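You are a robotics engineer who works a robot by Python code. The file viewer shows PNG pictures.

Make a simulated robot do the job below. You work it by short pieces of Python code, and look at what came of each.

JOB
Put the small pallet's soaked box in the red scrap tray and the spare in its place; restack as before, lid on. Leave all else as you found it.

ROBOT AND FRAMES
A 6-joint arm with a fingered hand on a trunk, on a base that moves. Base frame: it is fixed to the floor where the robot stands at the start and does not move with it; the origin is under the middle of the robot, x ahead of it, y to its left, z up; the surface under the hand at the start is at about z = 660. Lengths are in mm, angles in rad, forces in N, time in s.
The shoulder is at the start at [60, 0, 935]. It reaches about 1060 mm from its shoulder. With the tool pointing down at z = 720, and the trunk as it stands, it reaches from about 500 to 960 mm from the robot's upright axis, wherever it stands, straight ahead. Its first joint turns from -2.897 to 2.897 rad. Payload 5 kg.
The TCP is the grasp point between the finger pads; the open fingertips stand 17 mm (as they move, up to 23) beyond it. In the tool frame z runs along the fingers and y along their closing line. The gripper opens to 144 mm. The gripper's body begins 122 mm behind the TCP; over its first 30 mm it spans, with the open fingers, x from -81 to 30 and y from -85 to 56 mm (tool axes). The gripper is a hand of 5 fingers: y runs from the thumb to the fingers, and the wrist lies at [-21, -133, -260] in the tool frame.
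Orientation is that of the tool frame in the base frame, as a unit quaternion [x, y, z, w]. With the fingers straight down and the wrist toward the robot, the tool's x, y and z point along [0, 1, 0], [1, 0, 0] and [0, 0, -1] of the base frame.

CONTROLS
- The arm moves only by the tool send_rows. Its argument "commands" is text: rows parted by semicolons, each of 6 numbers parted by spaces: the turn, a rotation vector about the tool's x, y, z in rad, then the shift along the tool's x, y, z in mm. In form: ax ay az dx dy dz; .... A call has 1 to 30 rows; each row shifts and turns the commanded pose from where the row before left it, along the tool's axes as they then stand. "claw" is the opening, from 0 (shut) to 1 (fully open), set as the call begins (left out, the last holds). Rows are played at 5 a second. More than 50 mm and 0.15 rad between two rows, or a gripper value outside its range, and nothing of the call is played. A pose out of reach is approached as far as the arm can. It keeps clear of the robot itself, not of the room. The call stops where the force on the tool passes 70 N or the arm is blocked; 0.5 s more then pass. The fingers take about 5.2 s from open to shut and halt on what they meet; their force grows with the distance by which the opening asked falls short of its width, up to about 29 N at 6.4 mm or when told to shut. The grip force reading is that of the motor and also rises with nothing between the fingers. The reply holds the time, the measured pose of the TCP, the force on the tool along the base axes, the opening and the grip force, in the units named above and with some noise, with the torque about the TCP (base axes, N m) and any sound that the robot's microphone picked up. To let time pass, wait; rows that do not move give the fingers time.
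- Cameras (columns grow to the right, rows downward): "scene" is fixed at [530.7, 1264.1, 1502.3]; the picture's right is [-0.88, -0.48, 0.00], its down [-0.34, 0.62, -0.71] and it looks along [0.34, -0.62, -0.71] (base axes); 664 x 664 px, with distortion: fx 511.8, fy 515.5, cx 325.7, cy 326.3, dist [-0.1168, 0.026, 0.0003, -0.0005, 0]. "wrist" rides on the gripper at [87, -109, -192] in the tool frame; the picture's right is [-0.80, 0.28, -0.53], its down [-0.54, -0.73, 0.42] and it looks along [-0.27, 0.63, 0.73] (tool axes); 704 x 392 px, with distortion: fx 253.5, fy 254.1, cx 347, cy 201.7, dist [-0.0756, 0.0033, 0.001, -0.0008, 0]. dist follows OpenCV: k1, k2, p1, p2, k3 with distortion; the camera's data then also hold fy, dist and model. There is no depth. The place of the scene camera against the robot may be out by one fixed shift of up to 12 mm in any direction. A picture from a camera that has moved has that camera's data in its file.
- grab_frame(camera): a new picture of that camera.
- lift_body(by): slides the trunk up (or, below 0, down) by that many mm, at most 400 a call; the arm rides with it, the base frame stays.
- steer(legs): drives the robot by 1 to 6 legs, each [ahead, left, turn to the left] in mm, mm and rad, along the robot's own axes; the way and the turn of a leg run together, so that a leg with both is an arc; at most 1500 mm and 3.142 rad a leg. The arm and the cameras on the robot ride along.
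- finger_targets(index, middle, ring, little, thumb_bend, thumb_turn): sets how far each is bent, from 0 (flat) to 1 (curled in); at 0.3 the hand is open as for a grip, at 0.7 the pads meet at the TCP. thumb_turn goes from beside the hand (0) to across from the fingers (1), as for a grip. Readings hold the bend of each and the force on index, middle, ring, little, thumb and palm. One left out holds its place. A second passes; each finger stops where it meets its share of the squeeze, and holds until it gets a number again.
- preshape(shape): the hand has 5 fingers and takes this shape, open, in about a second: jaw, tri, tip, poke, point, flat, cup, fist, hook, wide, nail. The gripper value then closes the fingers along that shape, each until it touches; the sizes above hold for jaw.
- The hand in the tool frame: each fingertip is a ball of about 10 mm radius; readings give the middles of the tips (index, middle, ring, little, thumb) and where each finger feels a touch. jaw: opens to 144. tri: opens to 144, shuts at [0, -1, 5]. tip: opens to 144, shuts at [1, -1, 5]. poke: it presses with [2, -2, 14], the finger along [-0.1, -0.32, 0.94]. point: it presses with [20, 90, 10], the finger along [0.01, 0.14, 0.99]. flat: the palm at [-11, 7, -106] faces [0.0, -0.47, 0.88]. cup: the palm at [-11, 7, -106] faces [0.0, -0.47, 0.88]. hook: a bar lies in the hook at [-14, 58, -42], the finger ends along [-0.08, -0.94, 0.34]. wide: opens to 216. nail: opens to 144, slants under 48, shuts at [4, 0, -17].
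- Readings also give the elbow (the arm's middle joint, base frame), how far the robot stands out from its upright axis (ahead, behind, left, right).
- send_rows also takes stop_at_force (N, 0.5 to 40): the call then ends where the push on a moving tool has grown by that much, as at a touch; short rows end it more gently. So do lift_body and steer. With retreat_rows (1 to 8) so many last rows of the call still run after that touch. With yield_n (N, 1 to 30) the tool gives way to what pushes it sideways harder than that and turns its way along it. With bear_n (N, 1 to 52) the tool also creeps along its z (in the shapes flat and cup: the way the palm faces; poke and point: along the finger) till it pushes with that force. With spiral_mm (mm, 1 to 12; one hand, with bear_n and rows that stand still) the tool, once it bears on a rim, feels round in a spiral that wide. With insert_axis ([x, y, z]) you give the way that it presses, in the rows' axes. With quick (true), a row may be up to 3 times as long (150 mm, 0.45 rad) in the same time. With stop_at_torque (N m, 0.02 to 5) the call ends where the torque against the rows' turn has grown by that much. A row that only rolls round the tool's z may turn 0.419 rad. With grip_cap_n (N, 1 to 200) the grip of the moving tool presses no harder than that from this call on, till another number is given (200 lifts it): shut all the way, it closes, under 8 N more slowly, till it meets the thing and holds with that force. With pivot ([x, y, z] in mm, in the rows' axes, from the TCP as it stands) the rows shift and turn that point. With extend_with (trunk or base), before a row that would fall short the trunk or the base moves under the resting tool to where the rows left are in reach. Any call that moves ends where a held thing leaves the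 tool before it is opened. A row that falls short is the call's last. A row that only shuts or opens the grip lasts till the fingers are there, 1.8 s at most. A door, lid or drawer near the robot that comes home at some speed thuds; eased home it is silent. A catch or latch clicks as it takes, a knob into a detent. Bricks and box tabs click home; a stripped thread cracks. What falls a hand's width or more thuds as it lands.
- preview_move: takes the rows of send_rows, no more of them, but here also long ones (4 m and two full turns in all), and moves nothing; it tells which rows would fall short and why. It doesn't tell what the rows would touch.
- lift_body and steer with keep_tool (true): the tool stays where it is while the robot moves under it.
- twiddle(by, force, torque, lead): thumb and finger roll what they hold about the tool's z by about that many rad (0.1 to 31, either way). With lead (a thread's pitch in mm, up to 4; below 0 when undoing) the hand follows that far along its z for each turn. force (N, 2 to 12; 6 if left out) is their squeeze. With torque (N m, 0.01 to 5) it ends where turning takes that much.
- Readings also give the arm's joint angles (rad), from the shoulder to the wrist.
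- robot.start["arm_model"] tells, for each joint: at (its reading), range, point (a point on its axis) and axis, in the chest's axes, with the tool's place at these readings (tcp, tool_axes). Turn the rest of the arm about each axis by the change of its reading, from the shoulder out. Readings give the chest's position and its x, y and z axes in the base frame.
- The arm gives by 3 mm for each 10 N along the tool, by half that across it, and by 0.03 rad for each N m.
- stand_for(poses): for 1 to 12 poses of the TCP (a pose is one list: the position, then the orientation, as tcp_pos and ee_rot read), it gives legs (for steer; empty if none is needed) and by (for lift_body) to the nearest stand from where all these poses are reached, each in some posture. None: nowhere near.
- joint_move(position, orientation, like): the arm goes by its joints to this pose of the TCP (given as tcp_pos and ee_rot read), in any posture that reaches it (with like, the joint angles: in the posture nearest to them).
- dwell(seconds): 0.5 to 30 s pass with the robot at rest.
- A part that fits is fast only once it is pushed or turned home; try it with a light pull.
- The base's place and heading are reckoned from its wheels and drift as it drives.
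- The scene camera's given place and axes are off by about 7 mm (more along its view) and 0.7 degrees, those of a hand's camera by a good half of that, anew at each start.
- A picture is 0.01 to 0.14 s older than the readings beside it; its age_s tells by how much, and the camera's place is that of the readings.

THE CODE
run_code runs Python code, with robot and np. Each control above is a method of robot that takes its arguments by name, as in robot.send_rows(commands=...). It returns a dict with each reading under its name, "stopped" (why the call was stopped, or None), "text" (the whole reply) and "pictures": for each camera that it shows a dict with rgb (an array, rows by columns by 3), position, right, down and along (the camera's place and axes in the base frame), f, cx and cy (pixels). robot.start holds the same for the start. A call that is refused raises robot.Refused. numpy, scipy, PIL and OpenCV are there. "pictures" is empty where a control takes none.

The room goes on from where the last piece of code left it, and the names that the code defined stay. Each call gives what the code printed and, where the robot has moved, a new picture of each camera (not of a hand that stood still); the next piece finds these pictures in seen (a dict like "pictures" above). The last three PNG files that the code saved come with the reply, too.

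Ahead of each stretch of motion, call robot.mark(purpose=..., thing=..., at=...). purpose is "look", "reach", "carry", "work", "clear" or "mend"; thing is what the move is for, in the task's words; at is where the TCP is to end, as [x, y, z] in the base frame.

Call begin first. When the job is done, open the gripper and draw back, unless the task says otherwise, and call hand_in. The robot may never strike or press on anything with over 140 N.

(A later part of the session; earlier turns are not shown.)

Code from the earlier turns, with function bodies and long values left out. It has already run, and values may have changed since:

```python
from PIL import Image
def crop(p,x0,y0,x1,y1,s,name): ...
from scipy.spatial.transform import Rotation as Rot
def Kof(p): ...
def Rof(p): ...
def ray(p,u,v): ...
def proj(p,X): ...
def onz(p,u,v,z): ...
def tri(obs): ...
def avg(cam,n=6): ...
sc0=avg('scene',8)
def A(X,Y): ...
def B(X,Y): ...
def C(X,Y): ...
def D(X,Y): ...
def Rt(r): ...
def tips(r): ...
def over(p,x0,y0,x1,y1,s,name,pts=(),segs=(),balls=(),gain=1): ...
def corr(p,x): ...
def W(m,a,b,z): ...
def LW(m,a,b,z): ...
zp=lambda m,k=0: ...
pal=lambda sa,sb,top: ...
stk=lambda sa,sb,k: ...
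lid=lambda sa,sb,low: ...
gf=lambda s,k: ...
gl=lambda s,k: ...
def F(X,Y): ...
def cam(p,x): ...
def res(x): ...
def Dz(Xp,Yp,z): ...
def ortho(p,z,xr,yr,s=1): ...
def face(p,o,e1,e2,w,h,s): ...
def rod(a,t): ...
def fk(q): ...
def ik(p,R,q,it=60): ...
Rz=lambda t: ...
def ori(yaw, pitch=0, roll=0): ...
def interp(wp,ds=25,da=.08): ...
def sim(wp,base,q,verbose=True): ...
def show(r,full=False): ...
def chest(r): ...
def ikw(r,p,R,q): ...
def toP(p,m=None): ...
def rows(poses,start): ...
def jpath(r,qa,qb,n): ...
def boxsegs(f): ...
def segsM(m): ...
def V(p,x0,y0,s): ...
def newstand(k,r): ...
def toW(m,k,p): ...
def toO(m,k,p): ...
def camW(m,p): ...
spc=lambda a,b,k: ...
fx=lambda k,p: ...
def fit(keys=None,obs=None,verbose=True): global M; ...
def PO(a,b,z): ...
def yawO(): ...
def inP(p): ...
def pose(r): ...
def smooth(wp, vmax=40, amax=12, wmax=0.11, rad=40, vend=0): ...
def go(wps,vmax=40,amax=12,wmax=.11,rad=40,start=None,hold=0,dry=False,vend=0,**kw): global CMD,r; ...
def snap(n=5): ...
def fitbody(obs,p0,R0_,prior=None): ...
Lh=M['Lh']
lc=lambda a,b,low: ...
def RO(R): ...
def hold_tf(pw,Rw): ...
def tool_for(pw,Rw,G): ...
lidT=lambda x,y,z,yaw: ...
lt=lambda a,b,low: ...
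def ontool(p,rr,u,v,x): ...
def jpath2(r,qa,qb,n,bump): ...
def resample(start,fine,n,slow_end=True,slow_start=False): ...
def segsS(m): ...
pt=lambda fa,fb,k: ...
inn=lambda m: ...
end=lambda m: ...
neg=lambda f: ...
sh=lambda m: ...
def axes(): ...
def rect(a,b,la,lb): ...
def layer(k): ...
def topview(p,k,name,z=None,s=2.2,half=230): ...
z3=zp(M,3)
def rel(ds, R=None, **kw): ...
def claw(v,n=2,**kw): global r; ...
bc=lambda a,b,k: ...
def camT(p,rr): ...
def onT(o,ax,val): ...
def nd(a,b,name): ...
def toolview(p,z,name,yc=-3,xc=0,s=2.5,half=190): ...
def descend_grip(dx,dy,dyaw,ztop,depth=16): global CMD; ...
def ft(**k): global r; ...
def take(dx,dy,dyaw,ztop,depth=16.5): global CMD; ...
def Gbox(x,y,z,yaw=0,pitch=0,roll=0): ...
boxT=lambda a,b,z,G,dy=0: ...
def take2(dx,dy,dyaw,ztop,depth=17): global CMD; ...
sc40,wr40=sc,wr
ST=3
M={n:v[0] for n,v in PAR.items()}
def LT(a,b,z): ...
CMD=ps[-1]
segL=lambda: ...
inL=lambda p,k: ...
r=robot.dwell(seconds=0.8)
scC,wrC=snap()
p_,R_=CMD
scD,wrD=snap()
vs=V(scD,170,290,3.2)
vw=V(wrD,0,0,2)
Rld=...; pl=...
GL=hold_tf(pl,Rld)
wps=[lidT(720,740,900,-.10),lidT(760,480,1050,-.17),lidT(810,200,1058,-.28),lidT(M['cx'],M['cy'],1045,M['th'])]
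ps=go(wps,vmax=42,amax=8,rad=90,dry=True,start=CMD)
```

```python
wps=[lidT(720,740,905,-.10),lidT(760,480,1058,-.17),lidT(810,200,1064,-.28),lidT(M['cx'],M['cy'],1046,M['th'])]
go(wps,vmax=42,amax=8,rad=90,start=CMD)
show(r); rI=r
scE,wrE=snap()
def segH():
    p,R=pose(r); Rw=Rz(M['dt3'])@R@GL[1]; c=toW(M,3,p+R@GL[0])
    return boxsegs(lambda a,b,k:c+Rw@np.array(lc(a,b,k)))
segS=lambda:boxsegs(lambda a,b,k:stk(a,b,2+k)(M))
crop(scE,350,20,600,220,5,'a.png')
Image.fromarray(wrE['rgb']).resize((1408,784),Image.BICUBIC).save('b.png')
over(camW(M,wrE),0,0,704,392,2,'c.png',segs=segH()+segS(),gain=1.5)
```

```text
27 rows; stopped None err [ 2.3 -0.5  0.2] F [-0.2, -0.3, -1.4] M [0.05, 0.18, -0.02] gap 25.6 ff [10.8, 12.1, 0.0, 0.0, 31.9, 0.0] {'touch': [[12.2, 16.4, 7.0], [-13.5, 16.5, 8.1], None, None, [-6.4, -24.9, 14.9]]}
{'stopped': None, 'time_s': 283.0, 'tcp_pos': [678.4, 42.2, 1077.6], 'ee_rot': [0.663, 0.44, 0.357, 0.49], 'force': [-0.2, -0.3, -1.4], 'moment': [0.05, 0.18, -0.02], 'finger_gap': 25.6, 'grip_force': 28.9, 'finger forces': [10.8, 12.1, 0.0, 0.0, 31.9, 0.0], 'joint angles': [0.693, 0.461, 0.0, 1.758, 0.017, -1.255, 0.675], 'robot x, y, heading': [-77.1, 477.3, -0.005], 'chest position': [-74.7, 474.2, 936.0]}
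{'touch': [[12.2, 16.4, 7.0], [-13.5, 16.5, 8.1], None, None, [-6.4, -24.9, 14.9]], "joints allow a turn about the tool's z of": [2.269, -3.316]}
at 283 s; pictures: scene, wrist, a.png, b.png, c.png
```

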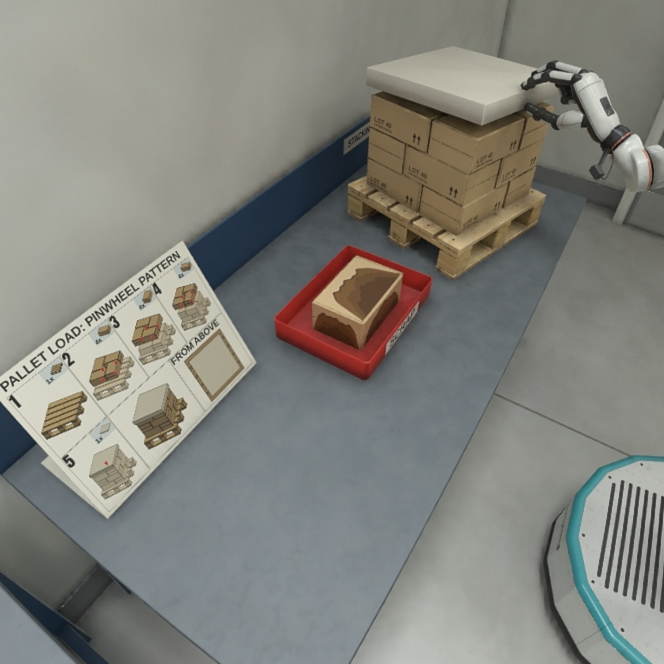

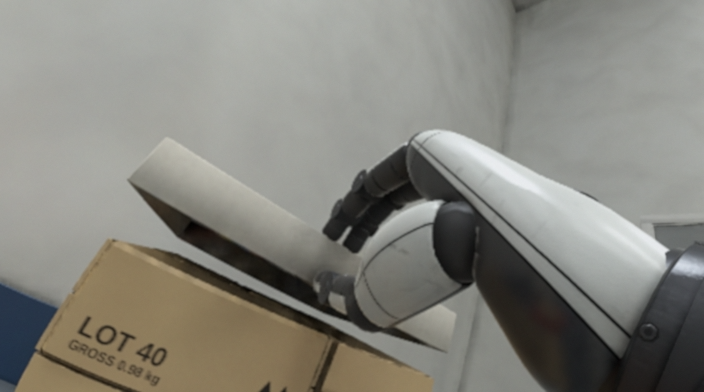

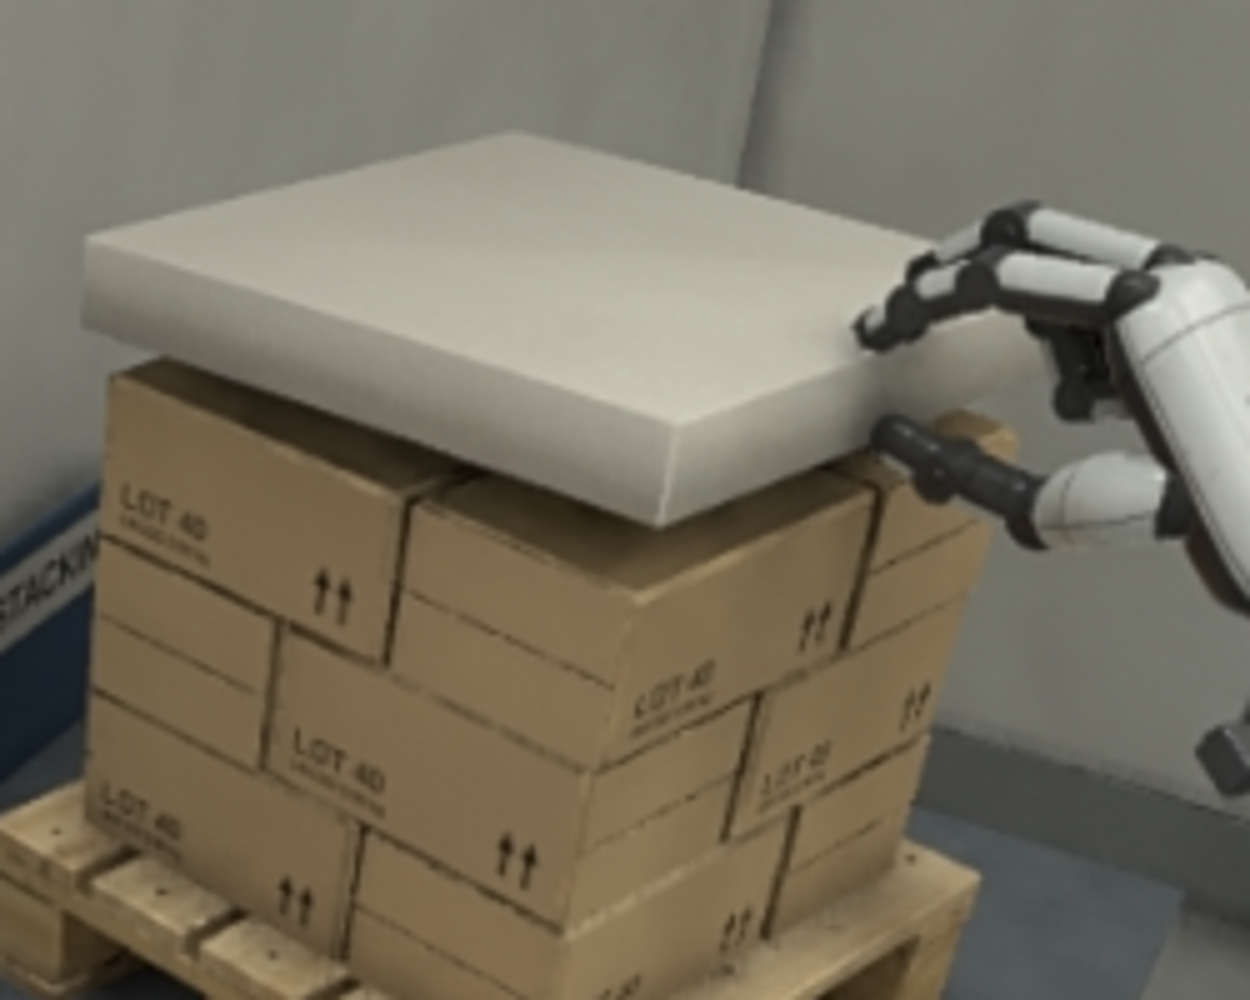

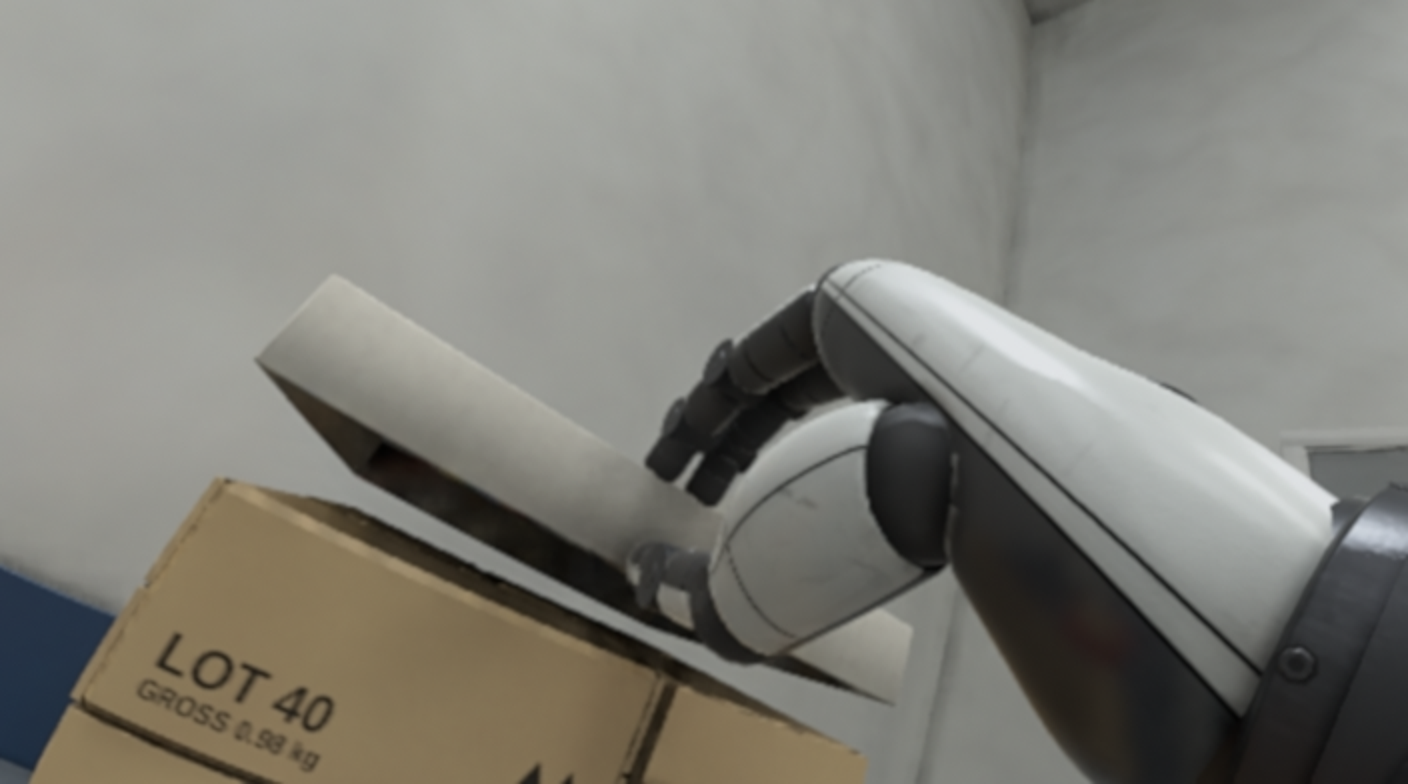

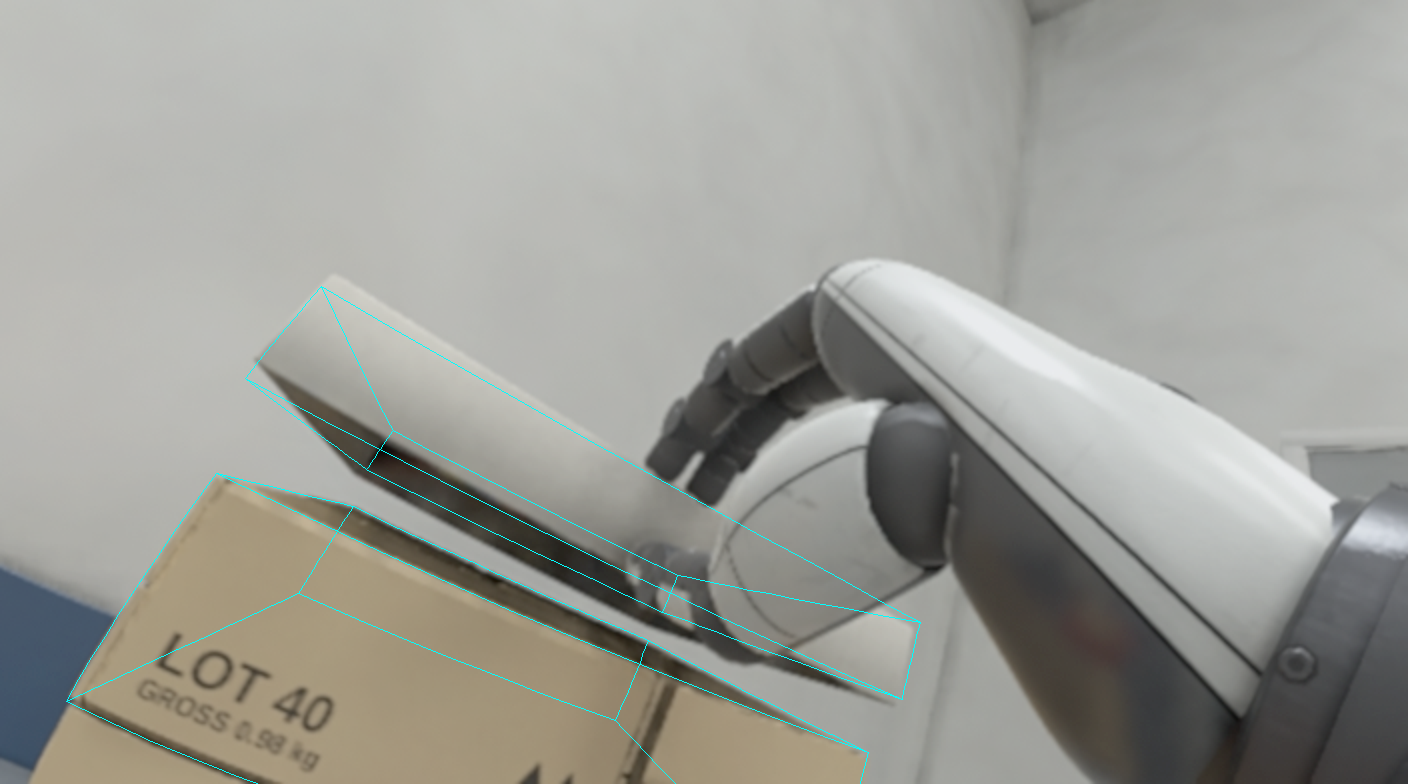

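```python
scE,wrE=snap(8)
over(camW(M,wrE),20,120,220,370,5,'a.png',gain=1.4)
over(camW(M,wrE),300,260,480,392,7,'b.png',gain=1.4)
over(camW(M,scE),355,35,575,165,6,'c.png',gain=1.2)
```

```text
at 283 s; pictures: a.png, b.png, c.png
```

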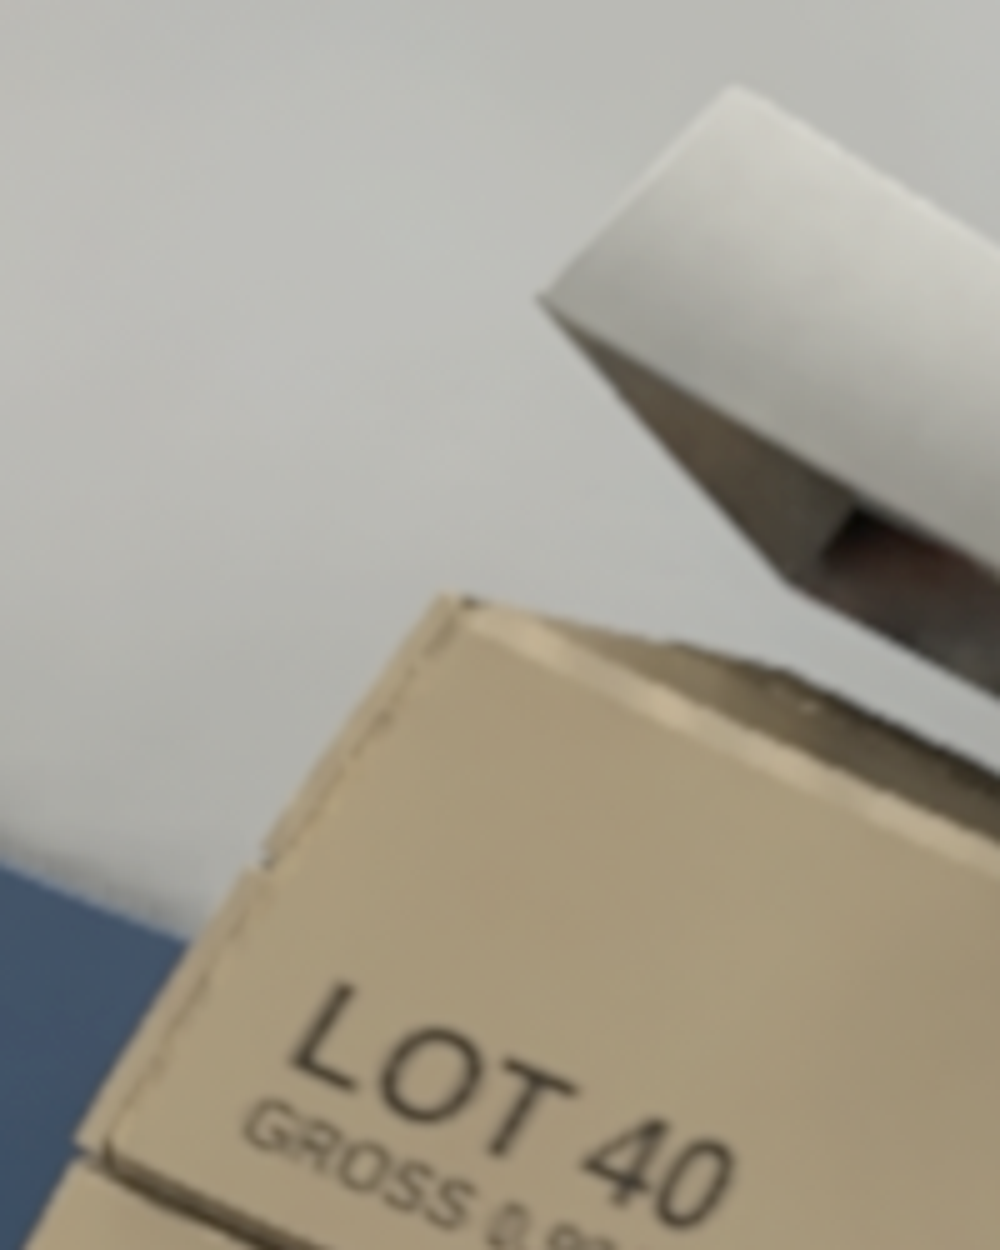

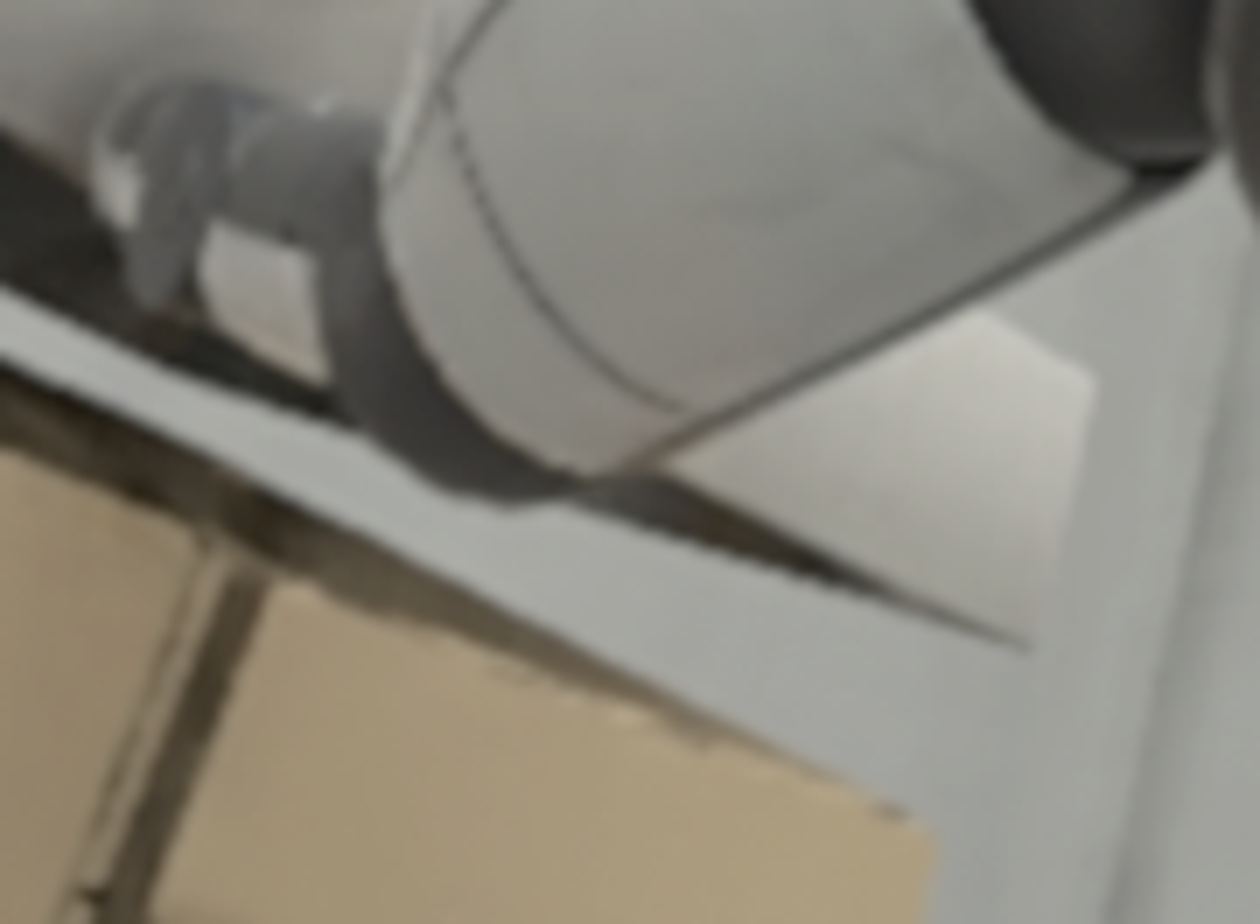

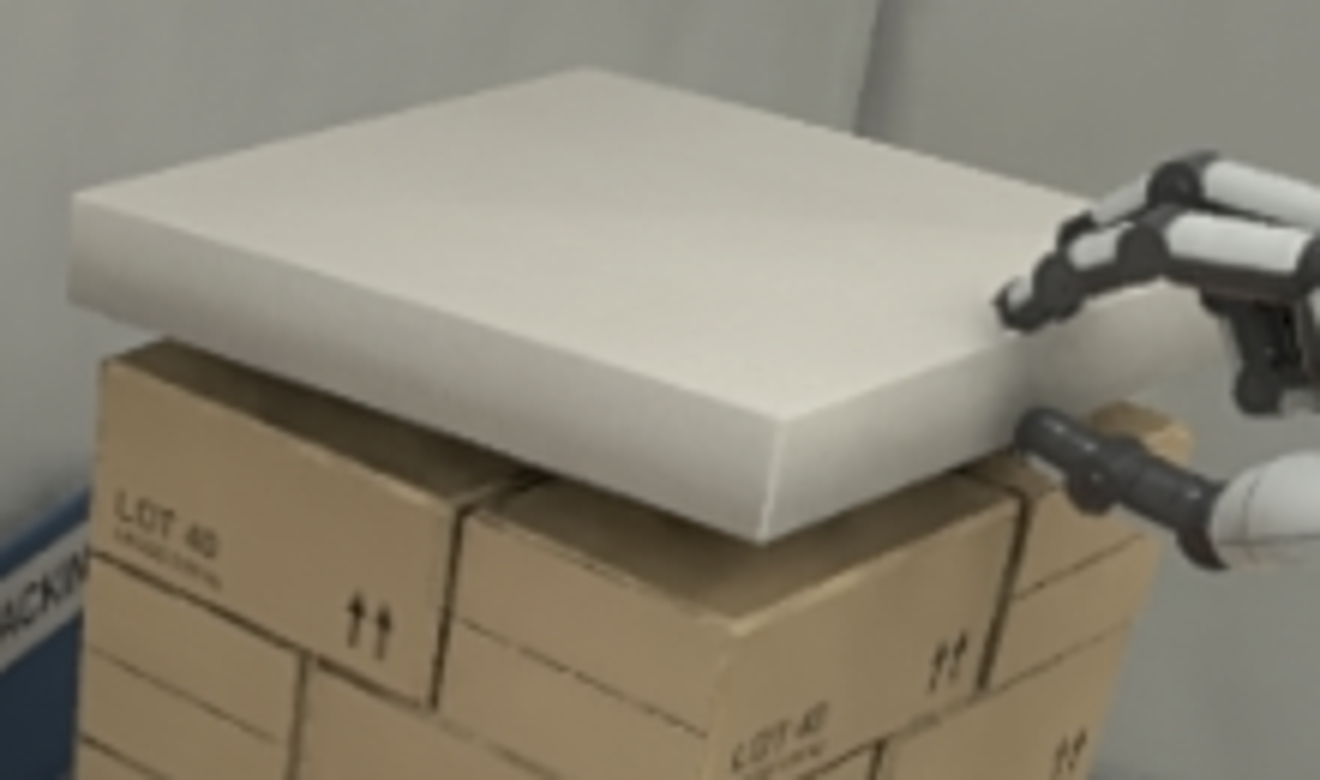

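```python
va=V(wrE,20,120,5); vb=V(wrE,300,260,7); vs=V(scE,355,35,6)
Sh=M['Sh']; Hh=M['H']
sc_=lambda a,b,low:[a*Sh,b*Sh,-low*Hh]
pS,RS=fitbody([(sc_(-1,1,0),va(441,587)),(sc_(-1,1,1),va(68,1145)),(sc_(1,1,0),va(790,670)),(sc_(-1,-1,0),vb(942,823)),
(sc_(1,1,0),vs(100,360)),(sc_(-1,1,0),vs(734,632)),(sc_(-1,-1,0),vs(1197,427)),(sc_(1,1,1),vs(88,555))],W(M,0,0,z3),Rz(M['th']),prior=[5,5,5,.005,.005,.01])
pl,Rld=fitbody([(lc(-1,1,0),va(735,80)),(lc(-1,1,1),va(531,297)),(lc(1,1,1),va(785,583)),(lc(-1,-1,0),vb(1101,372)),(lc(-1,-1,1),vb(1042,655)),
(lc(1,1,0),vs(73,195)),(lc(1,1,1),vs(67,300)),(lc(1,-1,0),vs(588,65)),(lc(-1,1,0),vs(782,421)),(lc(-1,1,1),vs(763,545))],W(M,0,0,1089),Rz(M['th']))
print('stack model',W(M,0,0,z3),np.degrees(M['th']))
for a in(-1,1):
    for b in(-1,1): print(a,b,RS.T@(pl+Rld@np.array(lc(a,b,1))-pS))
print(RS.T@(pl-pS),Rot.from_matrix(RS.T@Rld).as_euler('ZYX',degrees=True))
print([RS.T@(toW(M,3,t)-pS) for t in tips(r)[[0,1,4]]])
```

```text
pos [ 840.8  -10.8 1013.3] ypr deg [-20.9   0.    0.1] res [ 0.3 -0.8 -0.3  1.  -0.2 -0.1 -0.4 -0.2  0.7  0.  -0.8 -0.2 -0.7 -0.3  0.9 -0.6 -0.  -0.1 -0.1  0.5 -0.1 -0.7]
pos [ 844.4   -8.2 1084.4] ypr deg [-19.4   2.2   1.9] res [-0.4  0.1  0.1 -0.1  0.4 -0.   0.2  1.   0.1 -1.  -0.2 -0.2 -0.   0.5 -0.3  0.1  0.4 -0.1 -0.2 -0.1]
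stack model [ 841.   -10.1 1013.9] -20.517418535977484
-1 -1 [-165.4 -169.5   29.1]
-1 1 [-173.7  171.1   39.7]
1 -1 [ 175.1 -160.8   16.1]
1 1 [166.8 179.8  26.6]
[ 2.4  3.9 71.1] [1.5 2.2 1.8]
[array([-161.4,   11.4,   86.1]), array([-160.7,  -14.5,   85.7]), array([-178.4,    0.7,   40.8])]
at 283 s; pictures: none, as the robot has not moved
```

```python
GL=hold_tf(pl,Rld)
cS=np.array([840.8,-10.7]); yS=np.radians(-20.8)
tg=lidT(cS[0],cS[1],z3+4,yS)
go([tg],vmax=6,amax=2,wmax=.012,rad=4,stop_at_force=4)
show(r)
scF,wrF=snap(8)
over(camW(M,wrF),20,120,220,370,5,'a.png',gain=1.4)
over(camW(M,wrF),300,260,480,392,7,'b.png',gain=1.4)
over(camW(M,scF),355,35,575,165,6,'c.png',gain=1.2)
```

```text
8 rows; stopped None err [-1.2 -0.3 -0.9] F [-0.2, -0.3, -0.7] M [0.14, 0.11, 0.03] gap 26.0 ff [10.4, 12.8, 0.0, 0.0, 30.6, 0.0] {'touch': [[12.3, 16.6, 6.8], [-11.9, 16.8, 7.2], None, None, [-5.9, -25.0, 15.4]]}
{'stopped': None, 'time_s': 285.0, 'tcp_pos': [675.3, 42.8, 1046.6], 'ee_rot': [0.653, 0.437, 0.349, 0.511], 'force': [-0.2, -0.3, -0.7], 'moment': [0.14, 0.11, 0.03], 'finger_gap': 26.0, 'grip_force': 29.3, 'finger forces': [10.4, 12.8, 0.0, 0.0, 30.6, 0.0], 'joint angles': [0.688, 0.517, 0.0, 1.785, 0.096, -1.388, 0.644], 'robot x, y, heading': [-77.1, 477.3, -0.005], 'chest position': [-74.7, 474.1, 936.0]}
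{'touch': [[12.3, 16.6, 6.8], [-11.9, 16.8, 7.2], None, None, [-5.9, -25.0, 15.4]], "joints allow a turn about the tool's z of": [2.443, -3.142]}
at 285 s; pictures: scene, wrist, a.png, b.png, c.png
```

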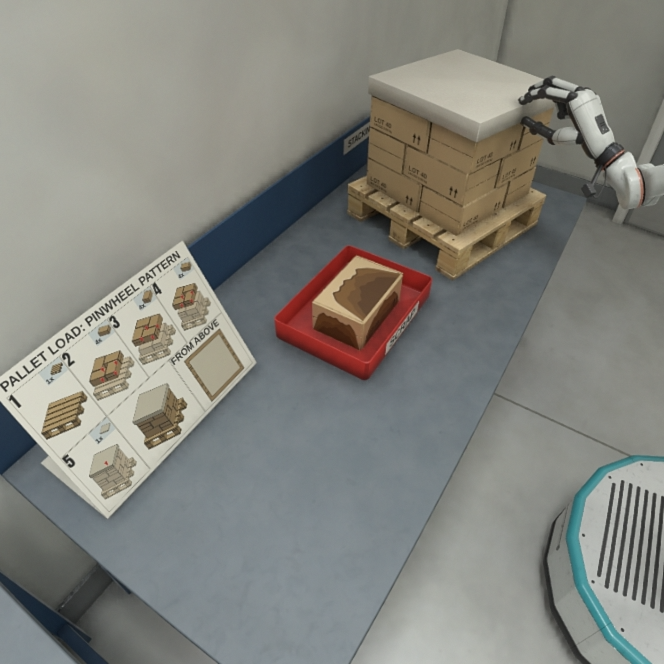

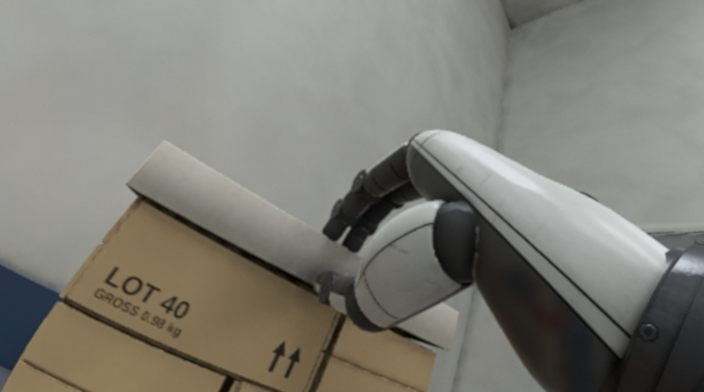

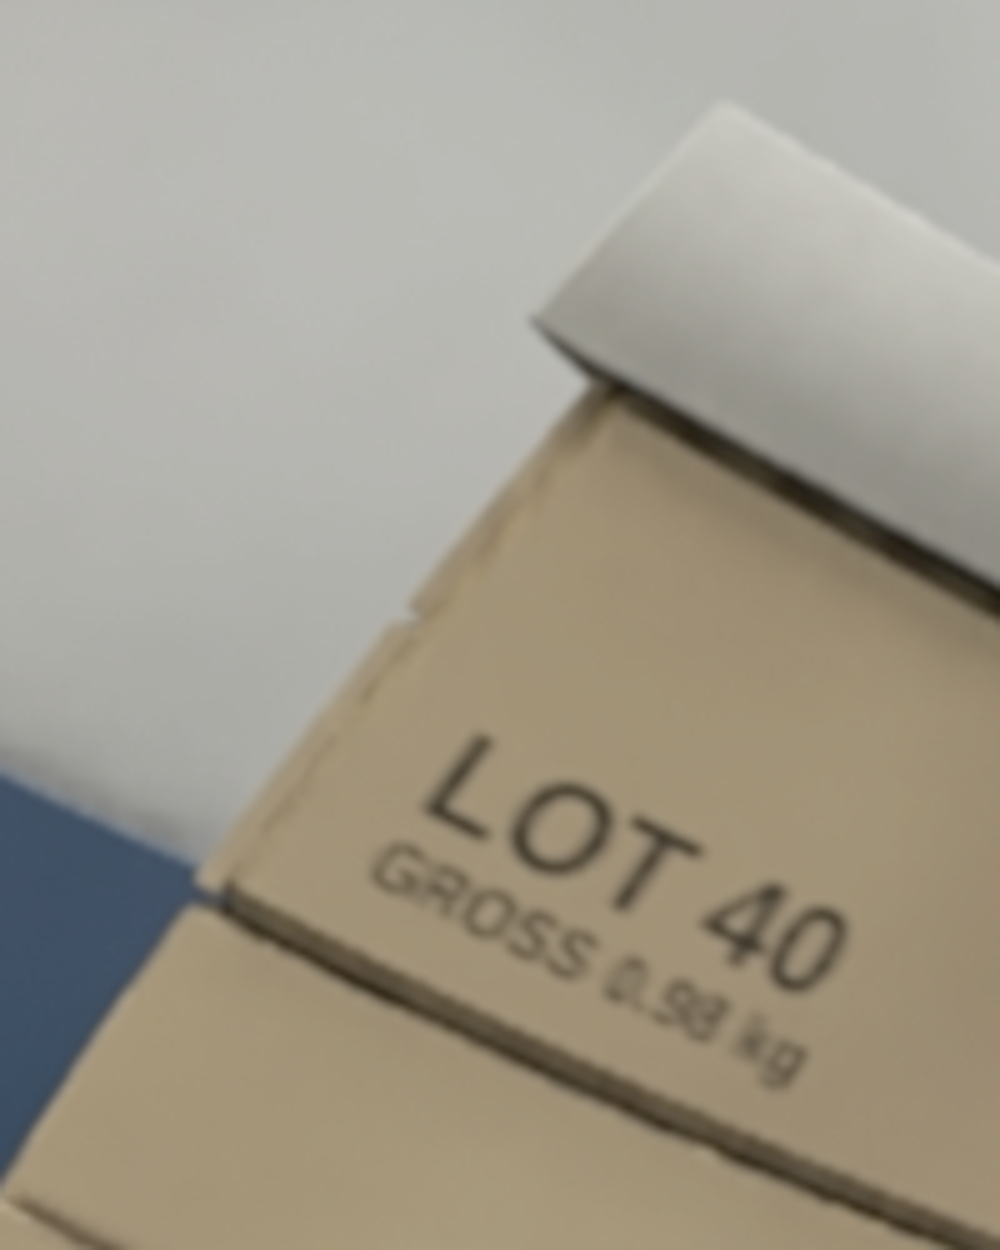

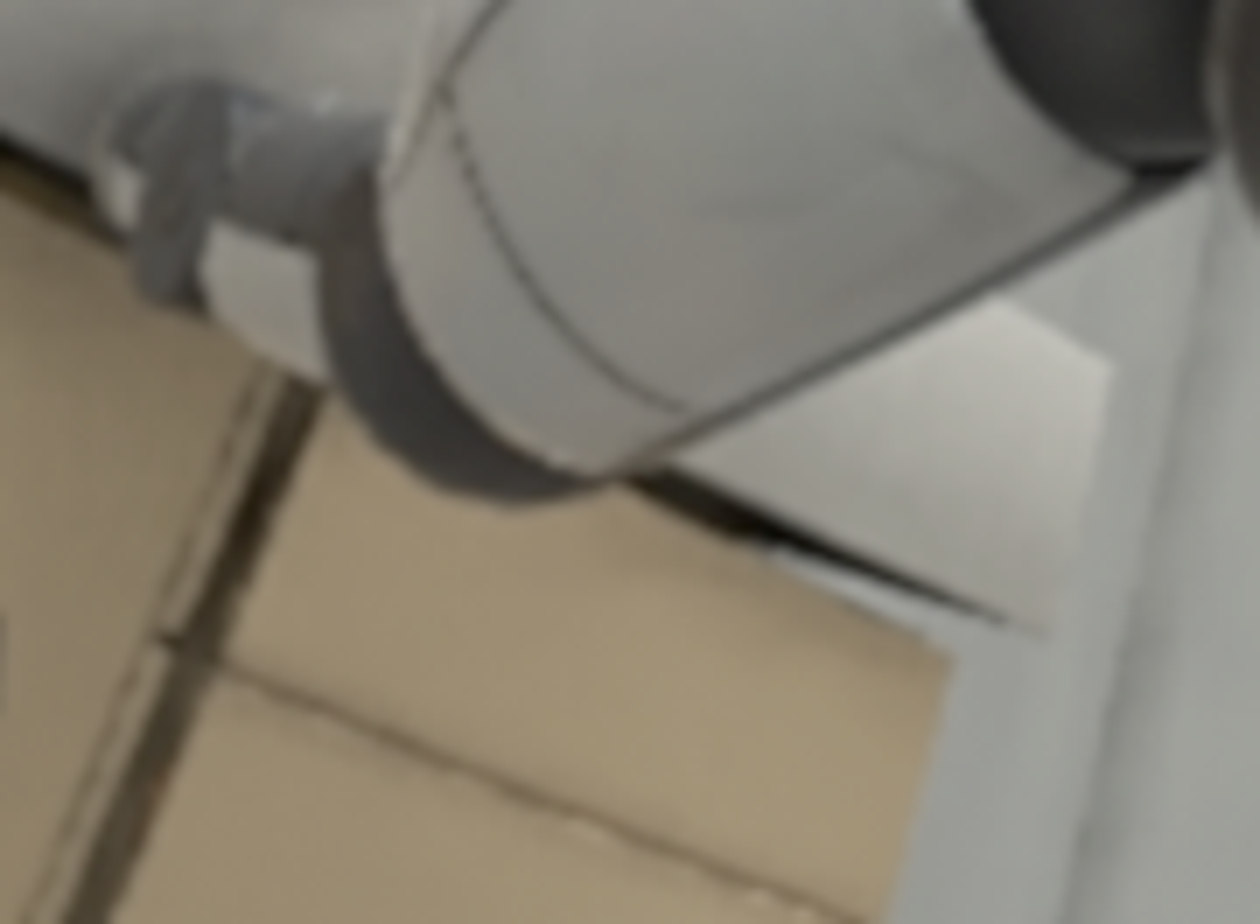

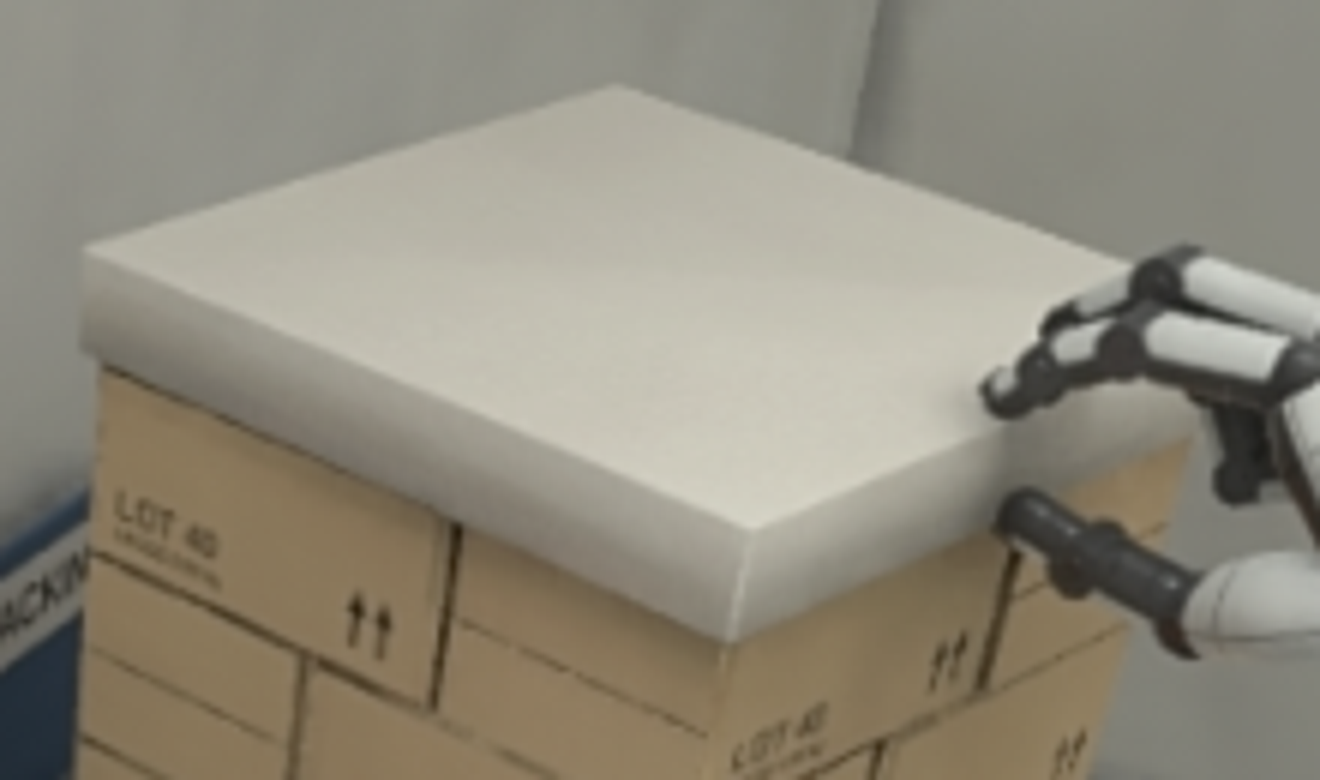

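```python
va=V(wrF,20,120,5); vb=V(wrF,300,260,7); vs=V(scF,355,35,6); vsE=V(scE,355,35,6)
stS=[(sc_(1,1,0),vsE(100,360)),(sc_(-1,1,0),vsE(734,632)),(sc_(-1,-1,0),vsE(1197,427)),(sc_(1,1,1),vsE(88,555)),(sc_(1,-1,0),V(sc40,330,40,4)(494,115))]
pS,RS=fitbody([(sc_(-1,1,0),va(597,375)),(sc_(-1,1,1),va(187,890)),(sc_(-1,-1,0),vb(960,653))]+stS,W(M,0,0,z3),Rz(M['th']),prior=[5,5,5,.005,.005,.01])
pl,Rld=fitbody([(lc(-1,1,0),va(724,95)),(lc(-1,1,1),va(526,319)),(lc(-1,-1,0),vb(1116,362)),(lc(-1,-1,1),vb(1057,642)),
(lc(1,1,0),vs(84,247)),(lc(1,1,1),vs(78,349)),(lc(1,-1,0),vs(616,82)),(lc(-1,1,0),vs(752,530)),(lc(-1,1,1),vs(729,648))],W(M,0,0,1060),Rz(M['th']))
def rep():
    for a in(-1,1):
        for b in(-1,1): print(a,b,RS.T@(pl+Rld@np.array(lc(a,b,1))-pS))
    print(RS.T@(pl-pS),Rot.from_matrix(RS.T@Rld).as_euler('ZYX',degrees=True))
rep()
over(camW(M,sc0),355,35,575,165,6,'c.png',gain=1.2)
```

```text
pos [ 840.2  -10.5 1013.7] ypr deg [-20.7   0.    0.2] res [ 0.3 -0.3 -0.5  0.6 -0.6 -0.5  0.9  0.  -0.3 -0.3 -0.6 -0.4  1.  -0.5  0.1  0.2 -0.1 -0.1 -0.   0.5 -0.2 -0.4]
pos [ 839.2  -10.7 1061.8] ypr deg [-21.6  -0.3  -0.9] res [-0.6  0.7 -0.  -0.4  0.1  0.7  0.1 -0.6 -0.1 -0.2  0.1  0.1 -0.1  0.1  0.3 -0.4  0.4 -0.9]
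-1 -1 [-173.6 -169.1    7.2]
-1 1 [-168.6  171.7    0.9]
1 -1 [ 167.2 -174.1    8.7]
1 1 [172.3 166.7   2.5]
[-0.9 -0.4 48.1] [-0.8 -0.3 -1.1]
at 285 s; pictures: c.png
```

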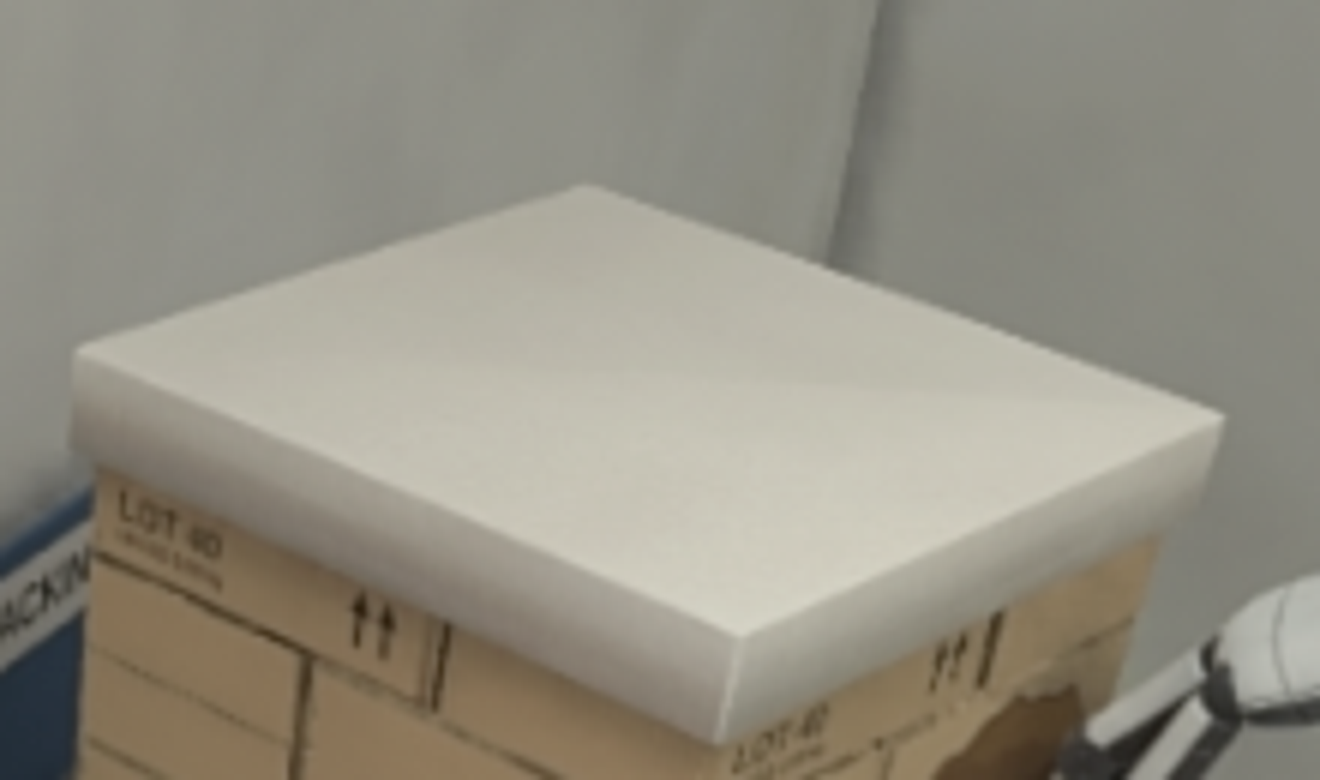

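```python
def rest(n=12):
    q=[robot.grab_frame(camera='wrist') for i in range(n)]
    E_=Rz(-yawO())
    if 'force' in q[0]:
        print('F',np.round(E_@np.mean([x['force'] for x in q],0),2).tolist(),'M',np.round(E_@np.mean([x['moment'] for x in q],0),3).tolist(),'sd',np.std([x['moment'] for x in q],0).round(3).tolist(),'tcp',inP(np.mean([x['tcp_pos'] for x in q],0)))
    else: print(q[0].keys())
rest()
```

```text
dict_keys(['stopped', 'text', 'taken', 'pictures'])
at 285 s; pictures: none, as the robot has not moved
```

```python
GL=hold_tf(pl,Rld)
go([lidT(cS[0],cS[1]+.3,z3+3.5,np.radians(-20.8)),lidT(cS[0],cS[1]+.3,z3-12,np.radians(-20.8))],vmax=3,amax=1.5,wmax=.008,rad=2,stop_at_force=3,hold=2)
scG,wrG=snap(8)
over(camW(M,wrG),20,120,220,370,5,'a.png',gain=1.4)
over(camW(M,wrG),300,260,480,392,7,'b.png',gain=1.4)
over(camW(M,scG),355,35,575,165,6,'c.png',gain=1.2,segs=segH())
```

```text
12 rows; stopped None err [-0.3  0.5 -0. ] F [0.1, -0.1, -1.6] M [0.07, 0.18, -0.01] gap 26.1 ff [10.7, 13.0, 0.1, 0.1, 31.5, 0.0] {'mean force': [0.42, 0.21, -1.06], 'touch': [[12.3, 17.1, 6.7], [-11.4, 16.5, 7.2], None, None, [-6.3, -24.3, 14.6]]}
at 288 s; pictures: scene, wrist, a.png, b.png, c.png
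```

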